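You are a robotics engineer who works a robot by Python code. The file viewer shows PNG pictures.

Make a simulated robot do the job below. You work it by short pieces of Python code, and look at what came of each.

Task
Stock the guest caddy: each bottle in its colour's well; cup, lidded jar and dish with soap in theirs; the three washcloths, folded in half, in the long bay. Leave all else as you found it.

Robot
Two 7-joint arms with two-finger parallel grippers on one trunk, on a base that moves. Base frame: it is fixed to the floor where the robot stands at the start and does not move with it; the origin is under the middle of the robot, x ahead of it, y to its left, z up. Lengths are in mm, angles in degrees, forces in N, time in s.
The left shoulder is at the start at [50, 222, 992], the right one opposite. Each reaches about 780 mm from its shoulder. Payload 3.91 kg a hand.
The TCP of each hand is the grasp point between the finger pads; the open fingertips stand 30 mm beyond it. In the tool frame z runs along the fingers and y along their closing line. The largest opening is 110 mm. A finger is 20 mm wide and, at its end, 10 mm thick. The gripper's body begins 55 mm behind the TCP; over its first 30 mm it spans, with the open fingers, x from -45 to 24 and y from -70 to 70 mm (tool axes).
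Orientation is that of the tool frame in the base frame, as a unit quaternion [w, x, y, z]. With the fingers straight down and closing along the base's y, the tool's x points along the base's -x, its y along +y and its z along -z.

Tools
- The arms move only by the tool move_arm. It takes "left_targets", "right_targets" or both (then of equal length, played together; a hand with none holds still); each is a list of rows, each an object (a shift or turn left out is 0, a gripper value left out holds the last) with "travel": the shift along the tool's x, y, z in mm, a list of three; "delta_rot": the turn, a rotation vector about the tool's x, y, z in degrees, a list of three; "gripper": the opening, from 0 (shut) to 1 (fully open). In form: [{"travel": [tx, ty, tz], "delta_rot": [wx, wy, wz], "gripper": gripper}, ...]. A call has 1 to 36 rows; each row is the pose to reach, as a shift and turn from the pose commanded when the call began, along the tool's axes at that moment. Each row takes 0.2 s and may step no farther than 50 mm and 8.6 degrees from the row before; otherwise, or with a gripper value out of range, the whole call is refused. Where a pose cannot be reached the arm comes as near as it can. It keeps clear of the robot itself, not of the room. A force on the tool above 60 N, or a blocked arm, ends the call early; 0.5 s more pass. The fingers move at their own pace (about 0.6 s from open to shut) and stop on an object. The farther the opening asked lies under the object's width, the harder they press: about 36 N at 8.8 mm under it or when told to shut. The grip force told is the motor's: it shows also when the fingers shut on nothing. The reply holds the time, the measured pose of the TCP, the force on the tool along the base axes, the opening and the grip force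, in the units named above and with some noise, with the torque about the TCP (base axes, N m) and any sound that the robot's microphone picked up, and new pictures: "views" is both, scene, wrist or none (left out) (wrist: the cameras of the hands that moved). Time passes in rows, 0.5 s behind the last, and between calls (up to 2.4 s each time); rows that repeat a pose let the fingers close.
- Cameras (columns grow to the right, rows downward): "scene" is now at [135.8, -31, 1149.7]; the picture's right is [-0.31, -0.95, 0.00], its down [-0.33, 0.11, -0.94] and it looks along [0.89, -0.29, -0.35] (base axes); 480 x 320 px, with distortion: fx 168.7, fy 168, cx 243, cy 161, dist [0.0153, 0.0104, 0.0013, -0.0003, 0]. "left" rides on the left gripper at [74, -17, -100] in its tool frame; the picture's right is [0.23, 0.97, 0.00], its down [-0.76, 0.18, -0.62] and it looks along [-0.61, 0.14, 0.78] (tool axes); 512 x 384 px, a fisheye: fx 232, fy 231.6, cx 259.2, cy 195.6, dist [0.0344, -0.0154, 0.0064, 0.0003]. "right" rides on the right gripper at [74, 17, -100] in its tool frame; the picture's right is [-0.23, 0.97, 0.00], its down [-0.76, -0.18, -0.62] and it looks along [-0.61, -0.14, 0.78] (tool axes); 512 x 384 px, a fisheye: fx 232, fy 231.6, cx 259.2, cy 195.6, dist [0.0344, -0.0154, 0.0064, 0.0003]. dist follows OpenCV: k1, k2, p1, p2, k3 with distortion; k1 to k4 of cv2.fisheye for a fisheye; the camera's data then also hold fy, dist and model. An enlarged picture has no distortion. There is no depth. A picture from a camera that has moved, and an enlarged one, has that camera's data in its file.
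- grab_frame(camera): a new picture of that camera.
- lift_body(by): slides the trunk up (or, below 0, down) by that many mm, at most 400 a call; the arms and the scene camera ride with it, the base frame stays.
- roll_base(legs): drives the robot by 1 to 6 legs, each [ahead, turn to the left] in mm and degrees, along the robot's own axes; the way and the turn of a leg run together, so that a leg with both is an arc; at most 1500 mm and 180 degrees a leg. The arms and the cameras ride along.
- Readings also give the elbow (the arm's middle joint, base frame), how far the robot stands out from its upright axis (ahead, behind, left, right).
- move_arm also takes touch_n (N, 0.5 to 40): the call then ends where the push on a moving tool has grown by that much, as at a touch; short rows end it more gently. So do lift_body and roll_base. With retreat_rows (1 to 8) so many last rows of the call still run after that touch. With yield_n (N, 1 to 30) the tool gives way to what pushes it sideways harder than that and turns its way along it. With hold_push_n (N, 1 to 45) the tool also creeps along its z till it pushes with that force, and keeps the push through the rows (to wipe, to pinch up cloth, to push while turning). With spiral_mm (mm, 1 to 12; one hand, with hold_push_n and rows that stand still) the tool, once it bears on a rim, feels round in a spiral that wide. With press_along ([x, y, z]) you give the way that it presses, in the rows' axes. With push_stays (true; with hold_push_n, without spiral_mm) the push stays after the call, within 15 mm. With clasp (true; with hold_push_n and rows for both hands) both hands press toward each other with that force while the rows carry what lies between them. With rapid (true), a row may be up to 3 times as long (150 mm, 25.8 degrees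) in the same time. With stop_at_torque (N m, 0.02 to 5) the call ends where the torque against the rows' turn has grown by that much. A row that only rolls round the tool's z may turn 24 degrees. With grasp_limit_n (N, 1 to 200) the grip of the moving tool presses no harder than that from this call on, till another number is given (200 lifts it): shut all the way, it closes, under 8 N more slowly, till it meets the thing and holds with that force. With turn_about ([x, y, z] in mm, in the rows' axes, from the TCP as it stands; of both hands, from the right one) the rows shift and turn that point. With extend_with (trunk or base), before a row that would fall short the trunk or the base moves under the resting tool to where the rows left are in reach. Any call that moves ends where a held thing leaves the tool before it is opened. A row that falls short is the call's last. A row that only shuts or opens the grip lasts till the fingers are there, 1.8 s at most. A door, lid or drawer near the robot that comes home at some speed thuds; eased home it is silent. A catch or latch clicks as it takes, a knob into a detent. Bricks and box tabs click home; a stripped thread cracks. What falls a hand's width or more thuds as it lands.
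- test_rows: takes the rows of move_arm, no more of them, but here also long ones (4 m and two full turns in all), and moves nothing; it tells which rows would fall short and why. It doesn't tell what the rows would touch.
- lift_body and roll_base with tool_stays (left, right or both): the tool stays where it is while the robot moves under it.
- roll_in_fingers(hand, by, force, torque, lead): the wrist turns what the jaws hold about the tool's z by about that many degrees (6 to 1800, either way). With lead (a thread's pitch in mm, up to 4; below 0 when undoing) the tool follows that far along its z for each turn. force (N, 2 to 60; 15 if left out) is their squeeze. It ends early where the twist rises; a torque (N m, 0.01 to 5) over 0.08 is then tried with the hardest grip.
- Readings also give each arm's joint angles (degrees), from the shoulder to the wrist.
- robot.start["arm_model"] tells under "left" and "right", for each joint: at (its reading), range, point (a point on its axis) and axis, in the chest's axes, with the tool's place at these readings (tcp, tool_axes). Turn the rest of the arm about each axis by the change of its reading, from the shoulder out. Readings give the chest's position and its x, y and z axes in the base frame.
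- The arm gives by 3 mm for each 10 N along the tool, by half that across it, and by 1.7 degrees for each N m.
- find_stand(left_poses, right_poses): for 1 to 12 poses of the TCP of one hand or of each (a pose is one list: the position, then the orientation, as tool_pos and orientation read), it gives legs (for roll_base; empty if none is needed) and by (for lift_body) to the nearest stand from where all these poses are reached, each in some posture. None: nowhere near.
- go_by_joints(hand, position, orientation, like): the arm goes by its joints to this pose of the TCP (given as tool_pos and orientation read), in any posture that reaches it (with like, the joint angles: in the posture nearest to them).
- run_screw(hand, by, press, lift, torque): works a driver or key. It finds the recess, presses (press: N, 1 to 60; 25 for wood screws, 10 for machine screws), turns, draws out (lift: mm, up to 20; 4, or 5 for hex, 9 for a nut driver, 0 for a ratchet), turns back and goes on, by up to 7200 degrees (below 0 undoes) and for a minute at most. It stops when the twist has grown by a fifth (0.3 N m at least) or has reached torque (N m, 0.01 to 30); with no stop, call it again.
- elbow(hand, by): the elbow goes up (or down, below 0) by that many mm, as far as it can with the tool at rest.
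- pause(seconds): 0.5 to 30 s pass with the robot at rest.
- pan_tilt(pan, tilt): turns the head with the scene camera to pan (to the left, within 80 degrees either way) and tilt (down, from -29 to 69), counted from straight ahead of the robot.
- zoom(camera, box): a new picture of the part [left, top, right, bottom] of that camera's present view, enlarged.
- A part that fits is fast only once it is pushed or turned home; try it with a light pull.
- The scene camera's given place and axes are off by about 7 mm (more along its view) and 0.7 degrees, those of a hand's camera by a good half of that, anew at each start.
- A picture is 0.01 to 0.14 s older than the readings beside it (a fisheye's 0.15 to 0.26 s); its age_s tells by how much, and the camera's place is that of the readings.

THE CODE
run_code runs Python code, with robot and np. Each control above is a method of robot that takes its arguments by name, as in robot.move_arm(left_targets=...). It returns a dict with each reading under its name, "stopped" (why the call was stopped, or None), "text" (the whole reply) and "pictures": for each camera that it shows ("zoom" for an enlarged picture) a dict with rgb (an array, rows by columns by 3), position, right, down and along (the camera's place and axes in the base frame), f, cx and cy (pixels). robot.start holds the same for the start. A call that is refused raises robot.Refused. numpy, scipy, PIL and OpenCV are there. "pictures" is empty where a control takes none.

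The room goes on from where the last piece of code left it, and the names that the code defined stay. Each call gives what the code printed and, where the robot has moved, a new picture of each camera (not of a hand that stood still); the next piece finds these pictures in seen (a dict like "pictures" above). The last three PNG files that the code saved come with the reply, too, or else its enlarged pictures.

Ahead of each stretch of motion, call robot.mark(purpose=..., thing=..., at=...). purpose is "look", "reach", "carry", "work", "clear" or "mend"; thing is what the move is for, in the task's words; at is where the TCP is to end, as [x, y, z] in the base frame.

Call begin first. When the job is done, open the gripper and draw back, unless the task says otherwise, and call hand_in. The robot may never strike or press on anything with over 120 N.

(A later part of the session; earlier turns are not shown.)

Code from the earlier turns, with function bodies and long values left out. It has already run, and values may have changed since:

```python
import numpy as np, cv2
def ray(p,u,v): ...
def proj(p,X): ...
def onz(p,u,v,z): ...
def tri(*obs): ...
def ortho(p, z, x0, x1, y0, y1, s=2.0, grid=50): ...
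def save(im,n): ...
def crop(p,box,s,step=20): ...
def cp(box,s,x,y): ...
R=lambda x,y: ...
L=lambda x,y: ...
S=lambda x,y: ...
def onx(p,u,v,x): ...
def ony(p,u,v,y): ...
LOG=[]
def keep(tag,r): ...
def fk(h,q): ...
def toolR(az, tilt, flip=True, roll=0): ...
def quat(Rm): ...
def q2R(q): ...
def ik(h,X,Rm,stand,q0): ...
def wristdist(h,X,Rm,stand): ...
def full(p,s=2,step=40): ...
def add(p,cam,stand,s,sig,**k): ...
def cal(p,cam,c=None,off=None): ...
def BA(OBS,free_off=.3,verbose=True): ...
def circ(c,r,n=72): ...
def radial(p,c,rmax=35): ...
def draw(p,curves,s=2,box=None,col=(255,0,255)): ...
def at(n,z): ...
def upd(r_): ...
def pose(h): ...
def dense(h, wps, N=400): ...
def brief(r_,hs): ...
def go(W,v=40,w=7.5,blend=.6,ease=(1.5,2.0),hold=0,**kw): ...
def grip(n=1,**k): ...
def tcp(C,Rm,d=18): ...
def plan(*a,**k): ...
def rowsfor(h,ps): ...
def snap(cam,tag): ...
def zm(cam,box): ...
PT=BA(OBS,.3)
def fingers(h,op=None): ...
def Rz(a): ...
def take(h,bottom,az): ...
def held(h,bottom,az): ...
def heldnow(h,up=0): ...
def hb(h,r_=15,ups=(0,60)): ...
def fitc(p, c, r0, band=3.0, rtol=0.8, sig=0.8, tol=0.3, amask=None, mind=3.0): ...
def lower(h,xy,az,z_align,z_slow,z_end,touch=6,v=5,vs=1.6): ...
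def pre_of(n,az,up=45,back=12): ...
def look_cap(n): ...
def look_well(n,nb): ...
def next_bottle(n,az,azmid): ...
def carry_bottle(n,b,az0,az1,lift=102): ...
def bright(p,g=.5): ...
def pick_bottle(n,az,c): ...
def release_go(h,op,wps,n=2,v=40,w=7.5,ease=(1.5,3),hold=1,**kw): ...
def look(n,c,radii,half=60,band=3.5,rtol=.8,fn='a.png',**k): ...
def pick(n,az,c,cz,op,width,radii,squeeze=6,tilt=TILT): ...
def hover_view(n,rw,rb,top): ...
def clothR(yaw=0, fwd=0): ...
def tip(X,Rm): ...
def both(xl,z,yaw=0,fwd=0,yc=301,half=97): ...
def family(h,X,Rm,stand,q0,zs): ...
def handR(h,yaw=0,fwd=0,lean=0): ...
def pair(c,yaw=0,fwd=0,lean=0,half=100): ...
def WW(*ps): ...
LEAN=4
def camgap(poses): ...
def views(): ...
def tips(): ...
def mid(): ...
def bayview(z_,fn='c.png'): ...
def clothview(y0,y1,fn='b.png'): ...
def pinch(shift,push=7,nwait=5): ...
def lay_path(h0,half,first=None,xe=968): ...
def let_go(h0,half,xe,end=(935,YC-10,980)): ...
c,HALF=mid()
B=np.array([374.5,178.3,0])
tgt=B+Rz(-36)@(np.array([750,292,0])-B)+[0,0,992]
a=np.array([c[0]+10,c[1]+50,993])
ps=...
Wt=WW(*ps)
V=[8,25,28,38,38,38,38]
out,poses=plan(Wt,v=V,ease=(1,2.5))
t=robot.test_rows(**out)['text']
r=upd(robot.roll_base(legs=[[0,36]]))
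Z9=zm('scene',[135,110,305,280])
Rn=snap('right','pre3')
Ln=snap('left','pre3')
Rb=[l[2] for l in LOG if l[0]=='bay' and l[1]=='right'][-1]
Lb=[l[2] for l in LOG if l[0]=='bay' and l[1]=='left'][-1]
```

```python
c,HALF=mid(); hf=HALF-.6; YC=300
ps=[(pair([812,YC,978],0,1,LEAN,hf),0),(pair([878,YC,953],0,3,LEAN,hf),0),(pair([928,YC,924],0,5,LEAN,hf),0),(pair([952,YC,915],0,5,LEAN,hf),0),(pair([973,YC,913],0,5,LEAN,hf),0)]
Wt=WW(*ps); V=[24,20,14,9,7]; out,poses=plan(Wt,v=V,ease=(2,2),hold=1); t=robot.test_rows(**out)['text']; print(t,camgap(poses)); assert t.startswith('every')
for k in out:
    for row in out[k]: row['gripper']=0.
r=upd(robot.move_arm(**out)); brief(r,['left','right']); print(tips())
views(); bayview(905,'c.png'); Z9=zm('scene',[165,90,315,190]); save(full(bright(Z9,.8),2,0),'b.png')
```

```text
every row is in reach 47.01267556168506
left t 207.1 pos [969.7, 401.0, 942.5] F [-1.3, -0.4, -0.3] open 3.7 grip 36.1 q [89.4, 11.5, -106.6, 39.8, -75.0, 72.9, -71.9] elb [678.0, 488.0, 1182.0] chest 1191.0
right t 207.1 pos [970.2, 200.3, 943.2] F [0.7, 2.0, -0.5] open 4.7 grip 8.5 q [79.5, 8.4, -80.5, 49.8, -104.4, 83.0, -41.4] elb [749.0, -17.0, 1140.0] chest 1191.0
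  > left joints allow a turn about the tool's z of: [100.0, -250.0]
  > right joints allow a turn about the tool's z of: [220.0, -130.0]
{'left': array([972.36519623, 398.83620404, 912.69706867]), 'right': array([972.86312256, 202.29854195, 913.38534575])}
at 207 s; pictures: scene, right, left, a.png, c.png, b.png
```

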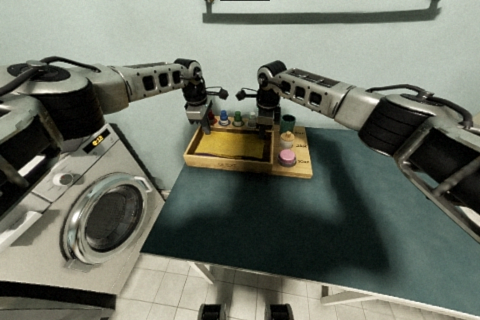

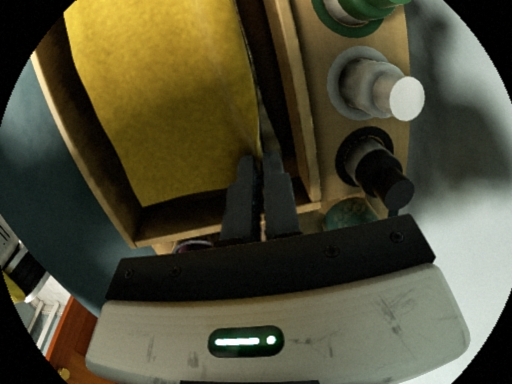

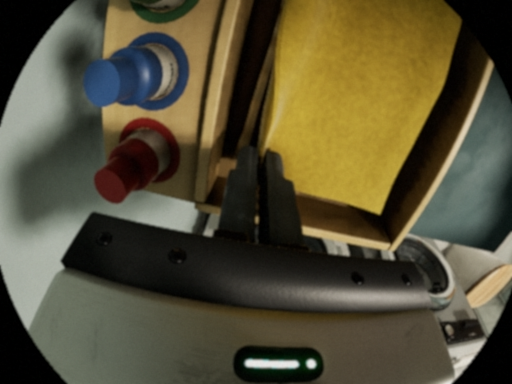

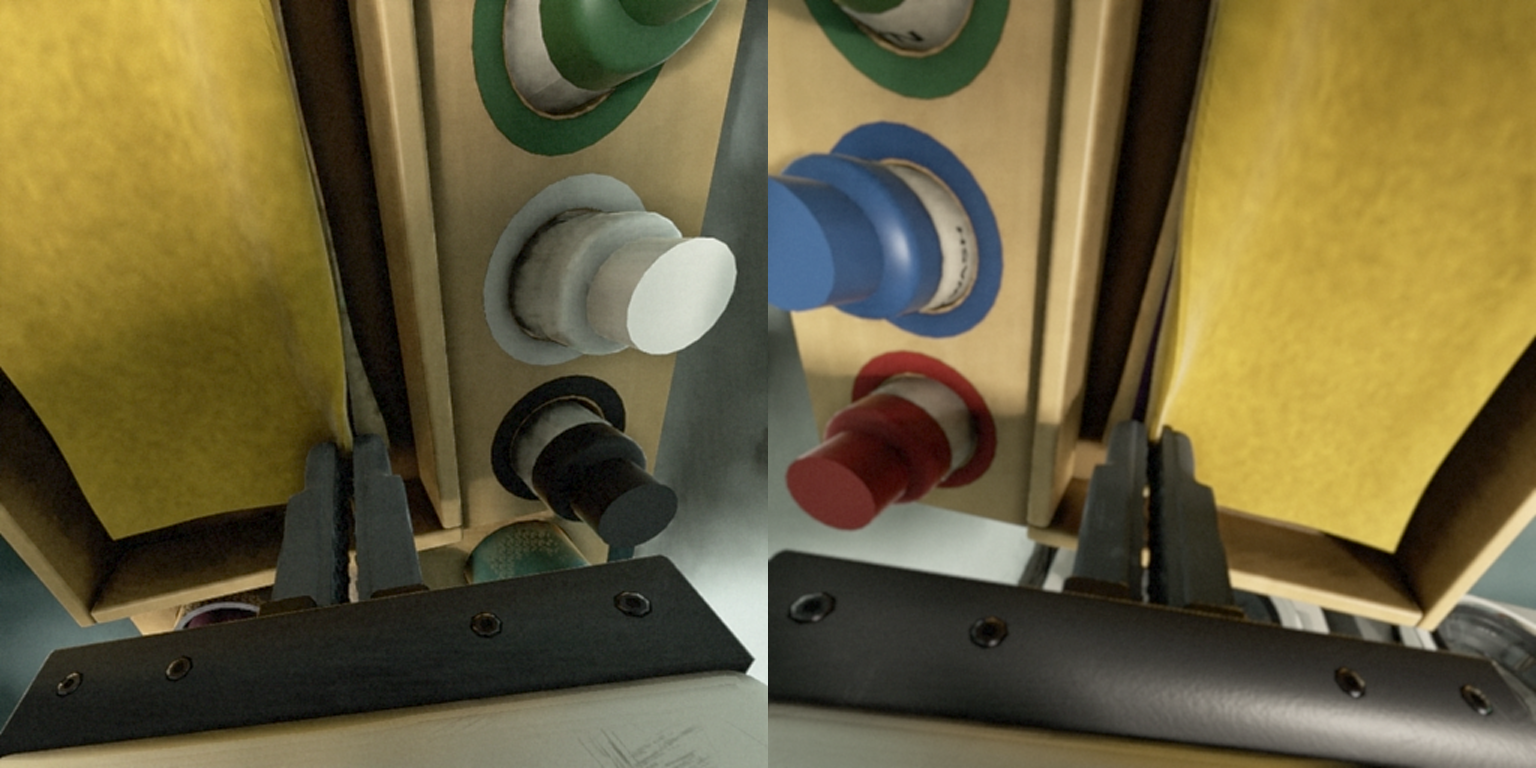

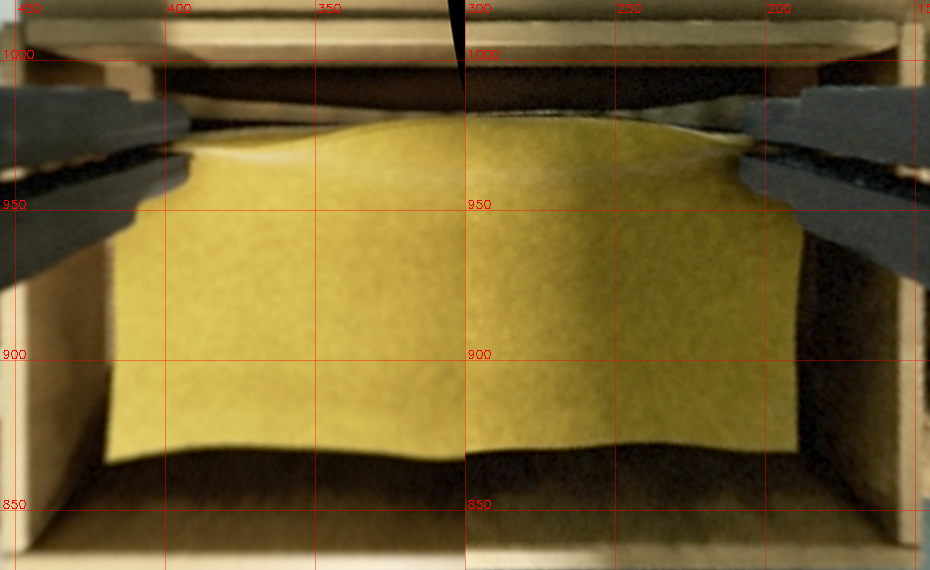

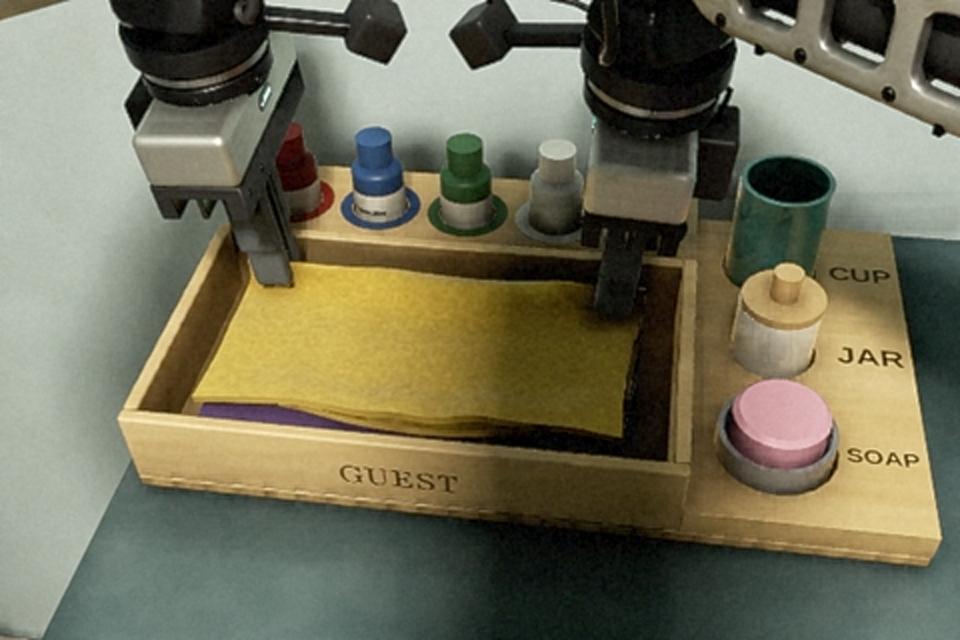

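```python
robot.mark(purpose='clear',thing='yellow washcloth',at=[925,192,1025])
r=let_go(913,HALF,973,end=(927,300,995))
bayview(908,'c.png'); Z9=zm('scene',[165,90,315,190]); save(full(bright(Z9,.8),2,0),'b.png')
zr=zm('right',[130,10,330,170]); zl=zm('left',[190,10,390,170]); save(np.hstack([full(bright(zr,.6),1.5,0),full(bright(zl,.6),1.5,0)]),'a.png')
```

```text
left t 209.8 pos [926.2, 408.7, 1025.1] F [2.5, -0.1, 0.8] open 36.9 grip 0.1 q [100.2, 22.5, -105.4, 60.8, -74.1, 80.4, -62.2] elb [654.0, 540.0, 1236.0] chest 1191.0
right t 209.8 pos [925.6, 190.1, 1024.8] F [2.7, -1.5, 0.6] open 36.9 grip 0.0 q [85.3, 16.4, -77.2, 68.6, -99.1, 94.0, -30.7] elb [752.9, -58.0, 1172.0] chest 1191.0
  > left joints allow a turn about the tool's z of: [110.0, -240.0]
  > right joints allow a turn about the tool's z of: [210.0, -140.0]
at 210 s; pictures: scene, right, left, c.png, b.png, a.png
```

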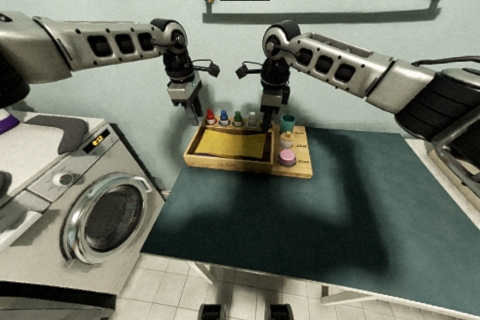

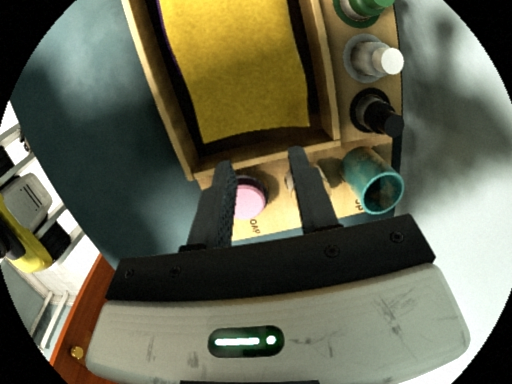

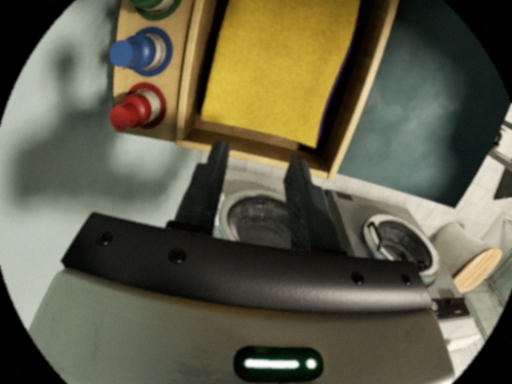

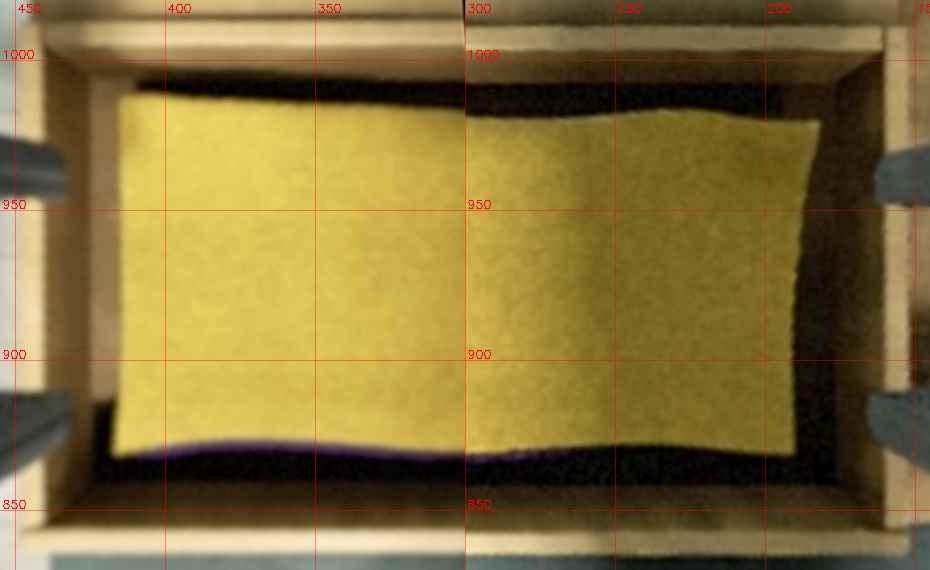

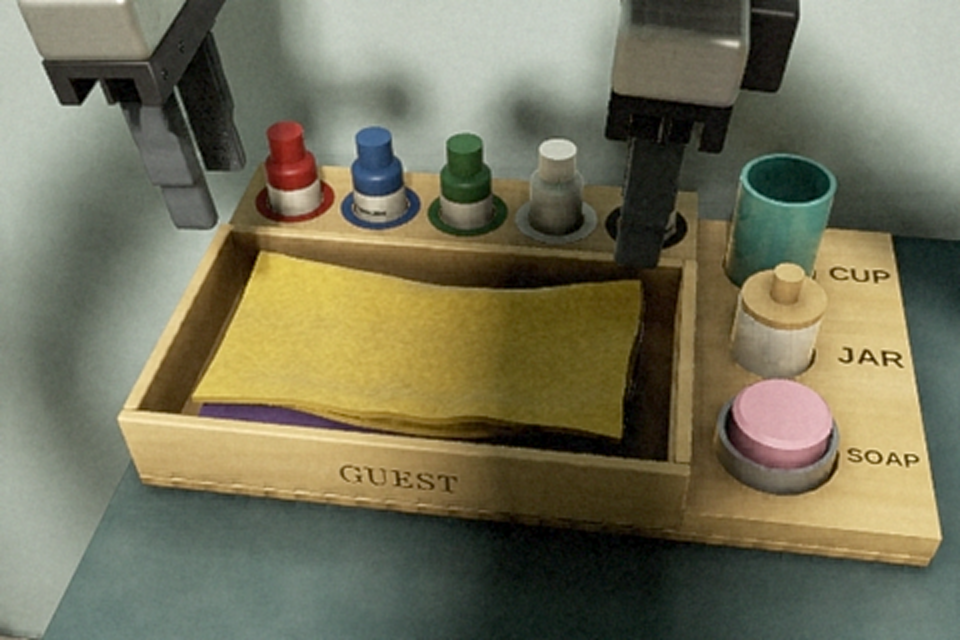

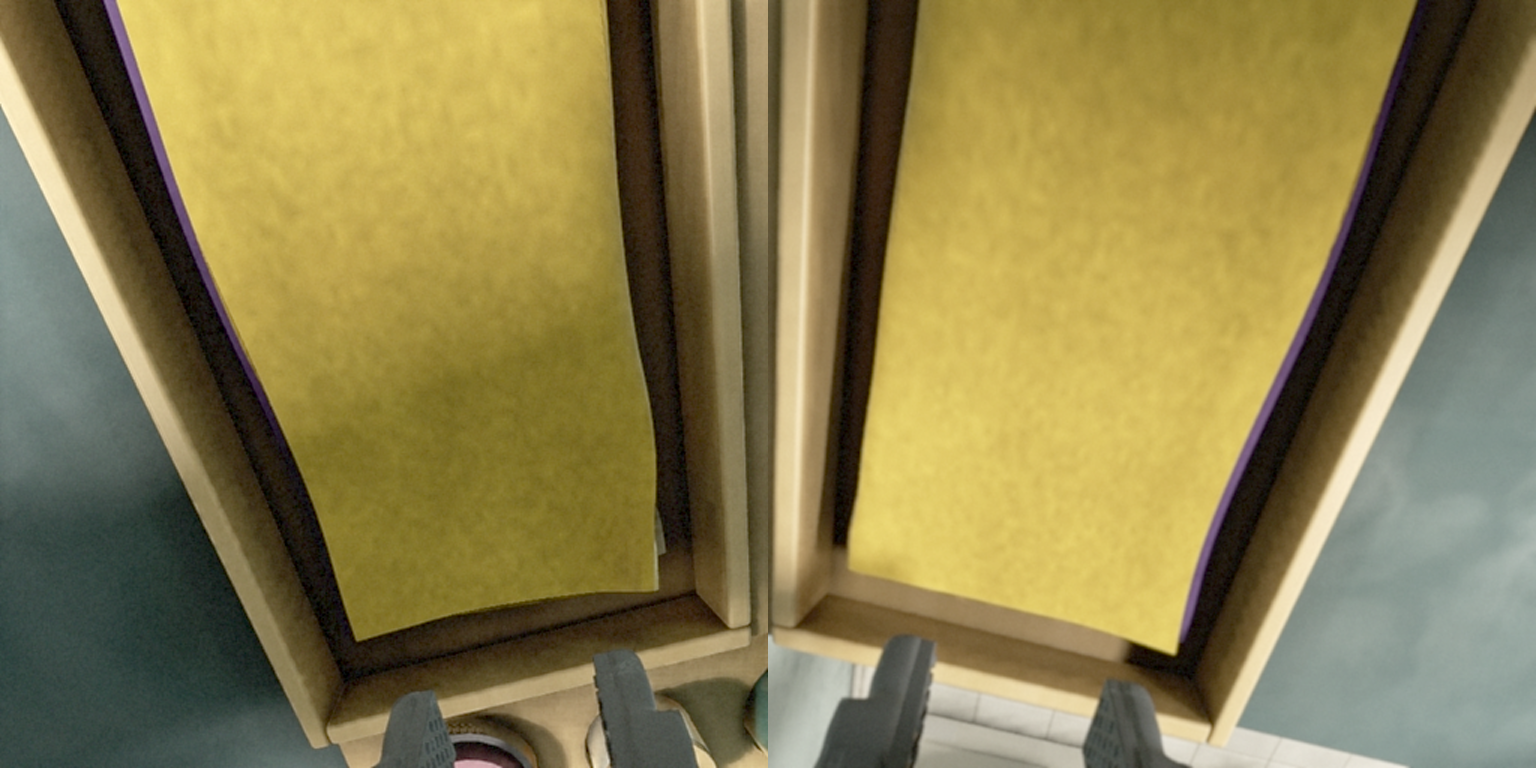

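```python
qr,ql,qs=cal(zr,'right'),cal(zl,'left'),cal(Z9,'scene')
for n,o1,o2 in(('far right',(qr,657/1.5,590/1.5),(qs,641/2,281/2)),('near right',(qr,357/1.5,640/1.5),(qs,622/2,432/2)),('far left',(ql,(850-768)/1.5,570/1.5),(qs,260/2,252/2)),('near left',(ql,(1176-768)/1.5,655/1.5),(qs,195/2,397/2))):
    X,e=tri(o1,o2); print(n,X.round(),e)
Wt=WW((pair([840,270,1020],2,0,LEAN,135),75),(pair([715,225,1040],8,0,LEAN,185),110))
out,poses=plan(Wt,v=36,ease=(1.5,3)); t=robot.test_rows(**out)['text']; print(t); assert t.startswith('every')
robot.mark(purpose='clear',thing='guest caddy',at=[float(x) for x in Wt['right'][-1][0]])
r=go(Wt,v=36,ease=(1.5,3),hold=1)
Za=zm('scene',[175,98,325,190]); Zb=zm('scene',[255,105,330,185]); Zc=zm('scene',[190,100,285,165])
save(full(bright(Za,.8),2.5,0),'a.png'); save(full(bright(Zb,.8),2,0),'b.png'); save(full(bright(Zc,.8),2,0),'c.png')
```

```text
far right [977. 186. 923.] [0.3, 0.3]
near right [870. 189. 910.] [1.2, 1.2]
far left [985. 412. 915.] [0.7, 0.7]
near left [868. 415. 908.] [1.9, 1.9]
every row is in reach
left 11 rows; off [-0.1  0.3 -0. ] [-0.2  -0.23 -0.29]
right 11 rows; off [ 0.8 -0.4 -0. ] [0.04 0.37 0.13]
left t 212.3 pos [688.9, 410.6, 1069.9] F [2.6, 0.0, 0.9] open 108.8 grip 0.0 q [117.9, 55.6, -106.9, 125.7, -72.2, 82.5, -23.4] elb [522.0, 661.0, 1272.0] chest 1191.1
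right t 212.3 pos [741.8, 39.3, 1069.9] F [2.7, 1.3, 0.3] open 108.8 grip 0.2 q [82.6, 55.3, -66.6, 125.6, -81.5, 102.8, -19.0] elb [672.0, -240.0, 1175.0] chest 1191.1
  > left joints allow a turn about the tool's z of: [150.0, -210.0]
  > right joints allow a turn about the tool's z of: [190.0, -150.0]
at 212 s; pictures: scene, right, left, a.png, b.png, c.png
```

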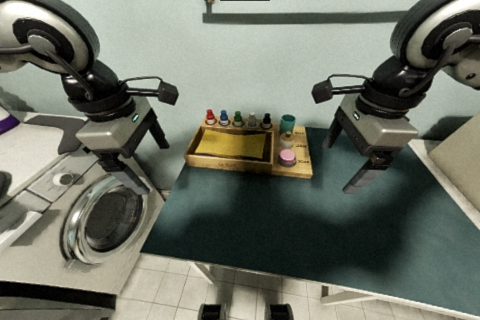

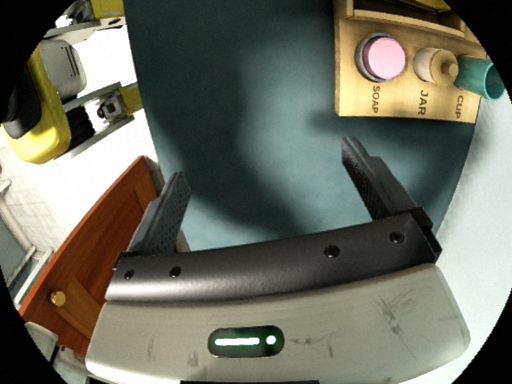

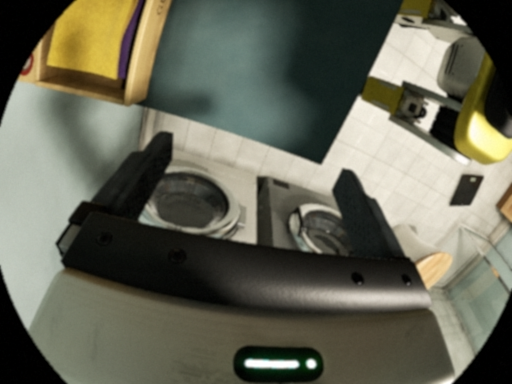

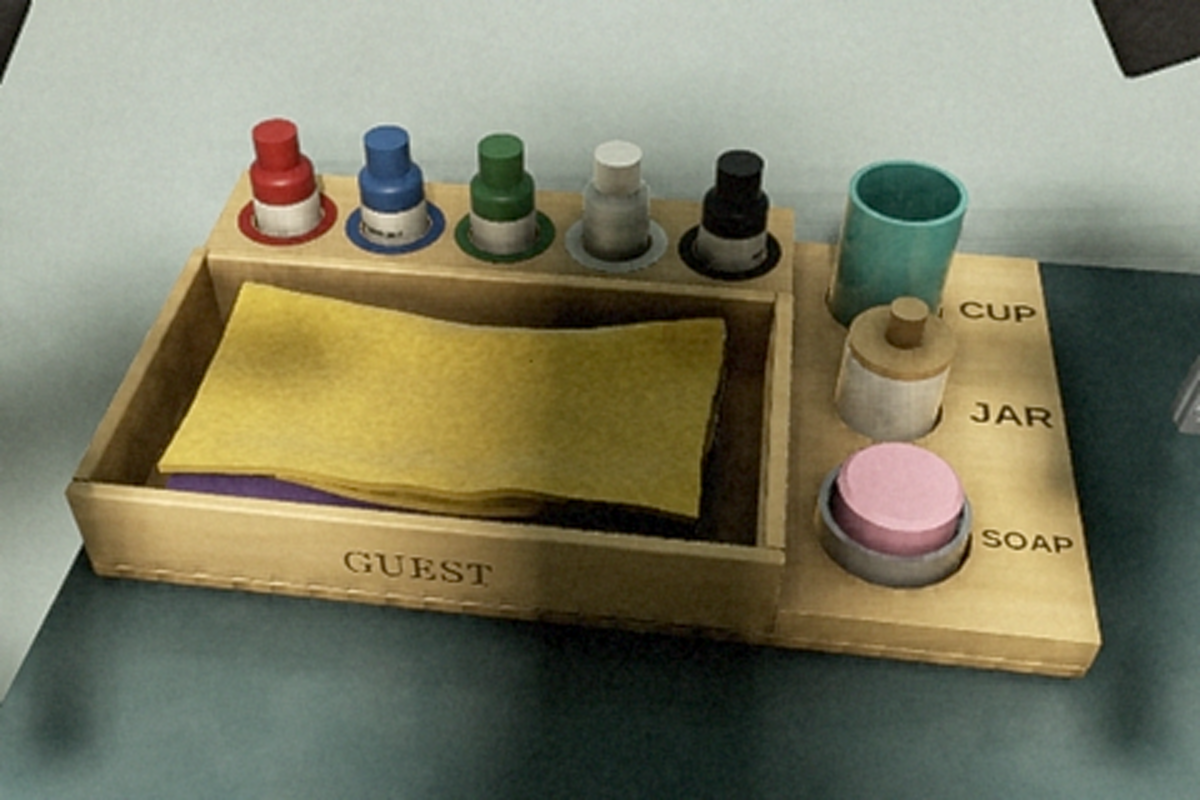

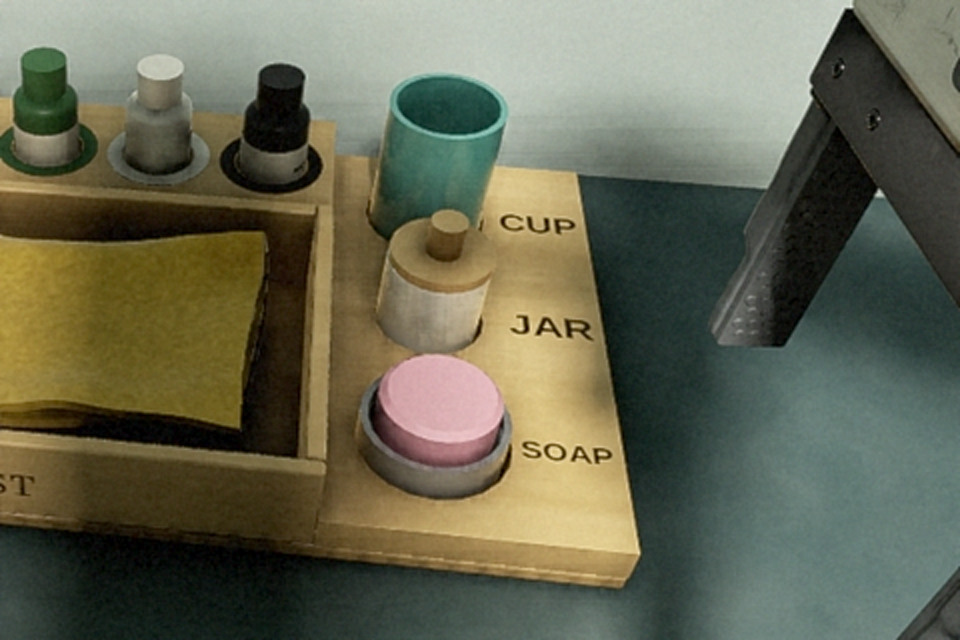

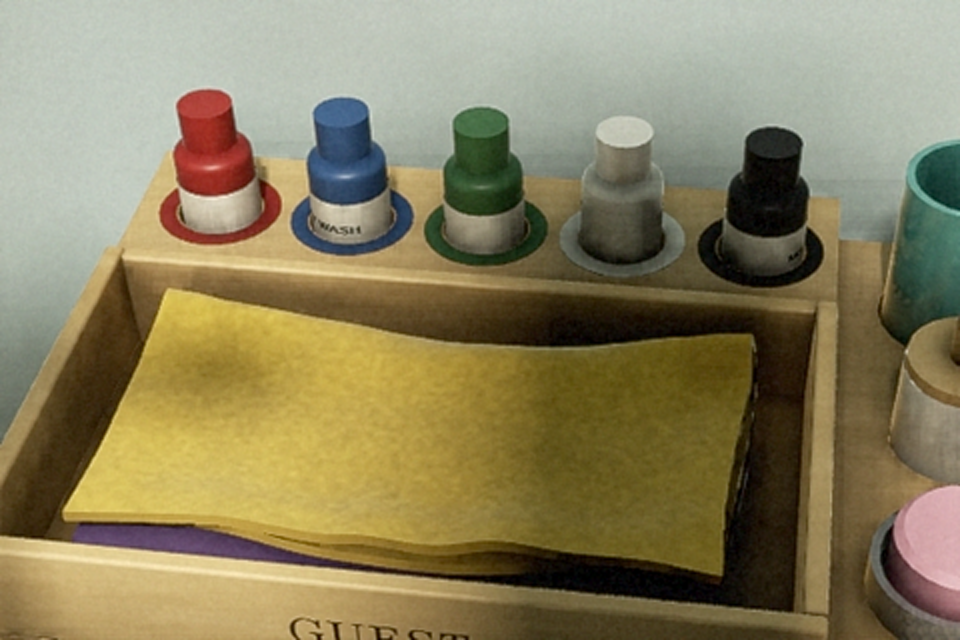

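```python
zl=zm('left',[40,0,170,110]); zs=zm('scene',[240,120,290,175]); S_end=snap('scene','end')
save(full(bright(zl,.5),2,0),'a.png'); save(full(bright(zs,.45),2.5,0),'b.png')
q=cal(Za,'scene')
print('caddy corners now',onz(q,1100/2.5,645/2.5,888).round(),onz(q,68/2.5,490/2.5,917).round(),'before',PT['frt'].round(),PT['flt'].round())
```

```text
caddy corners now [840.  29. 888.] [840. 441. 917.] before [842.  30. 888.] [842. 444. 917.]
at 212 s; pictures: a.png, b.png
```

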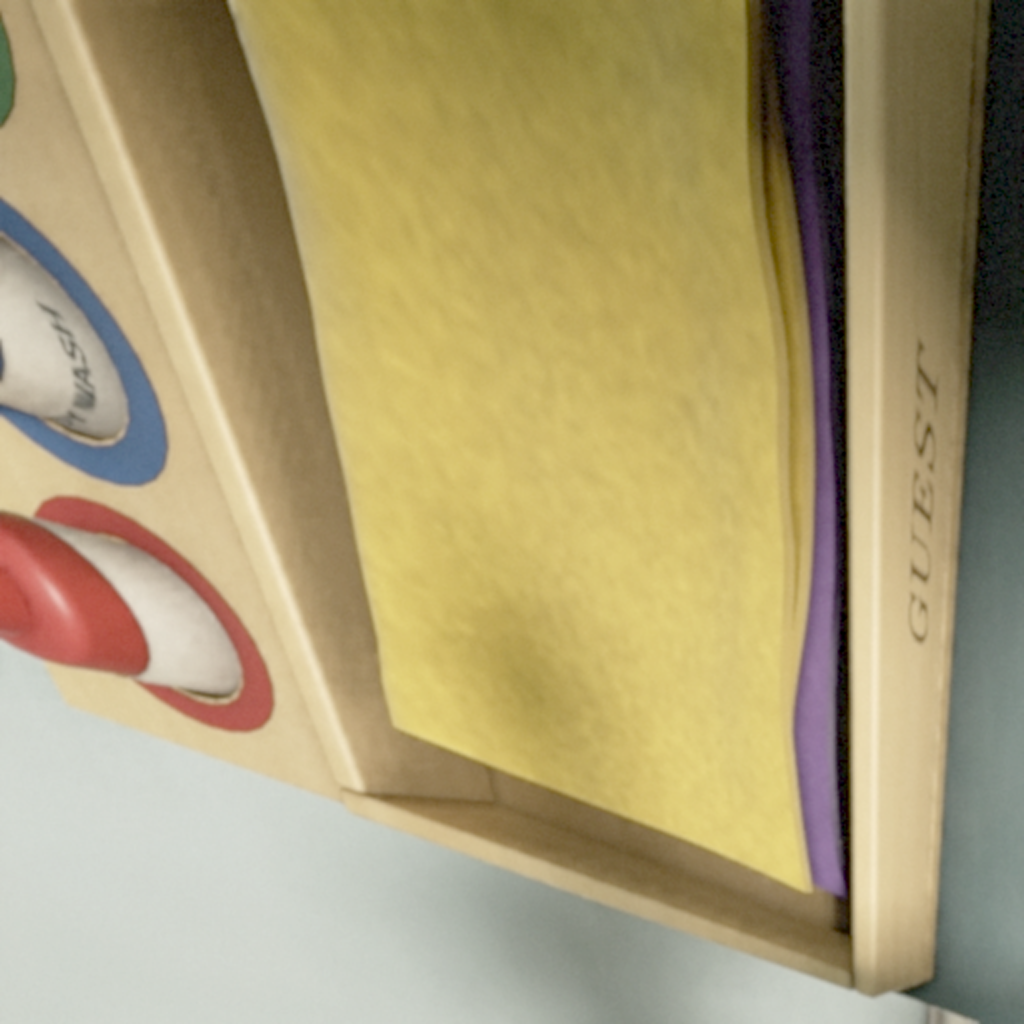

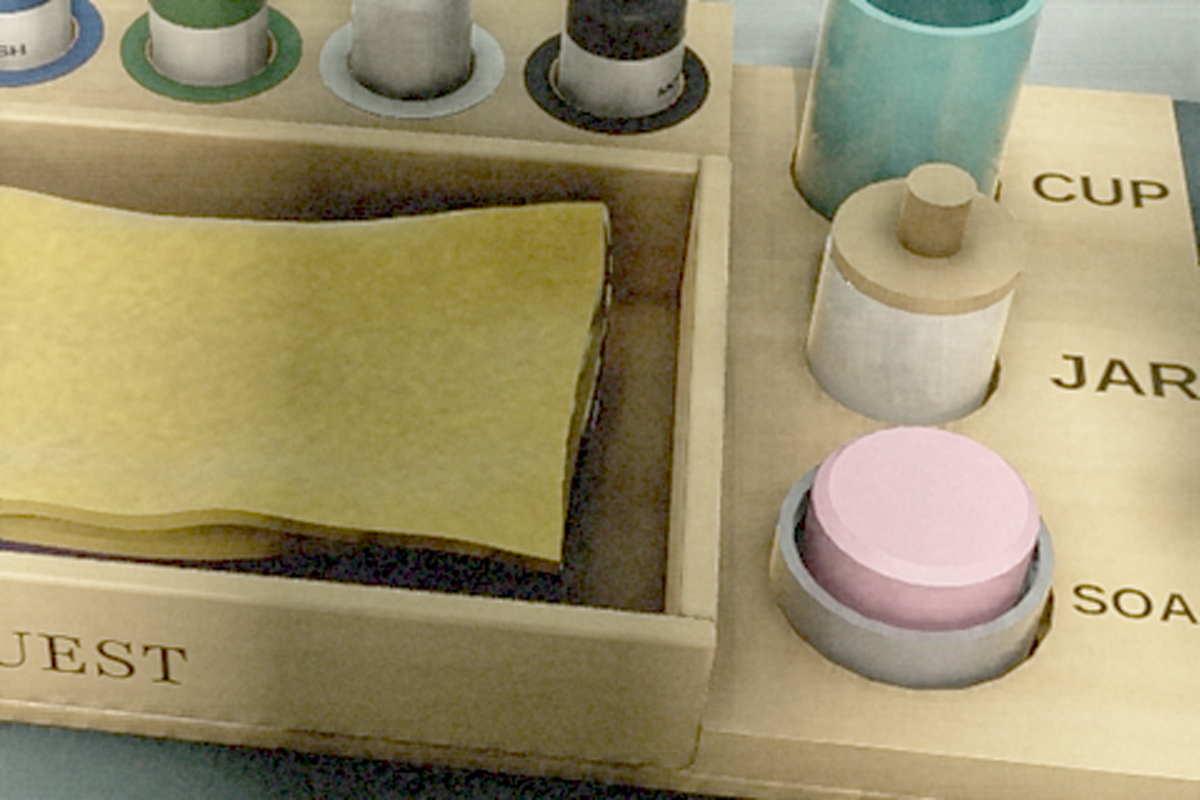

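Request:
hand_in()

```text
Handed in.
```

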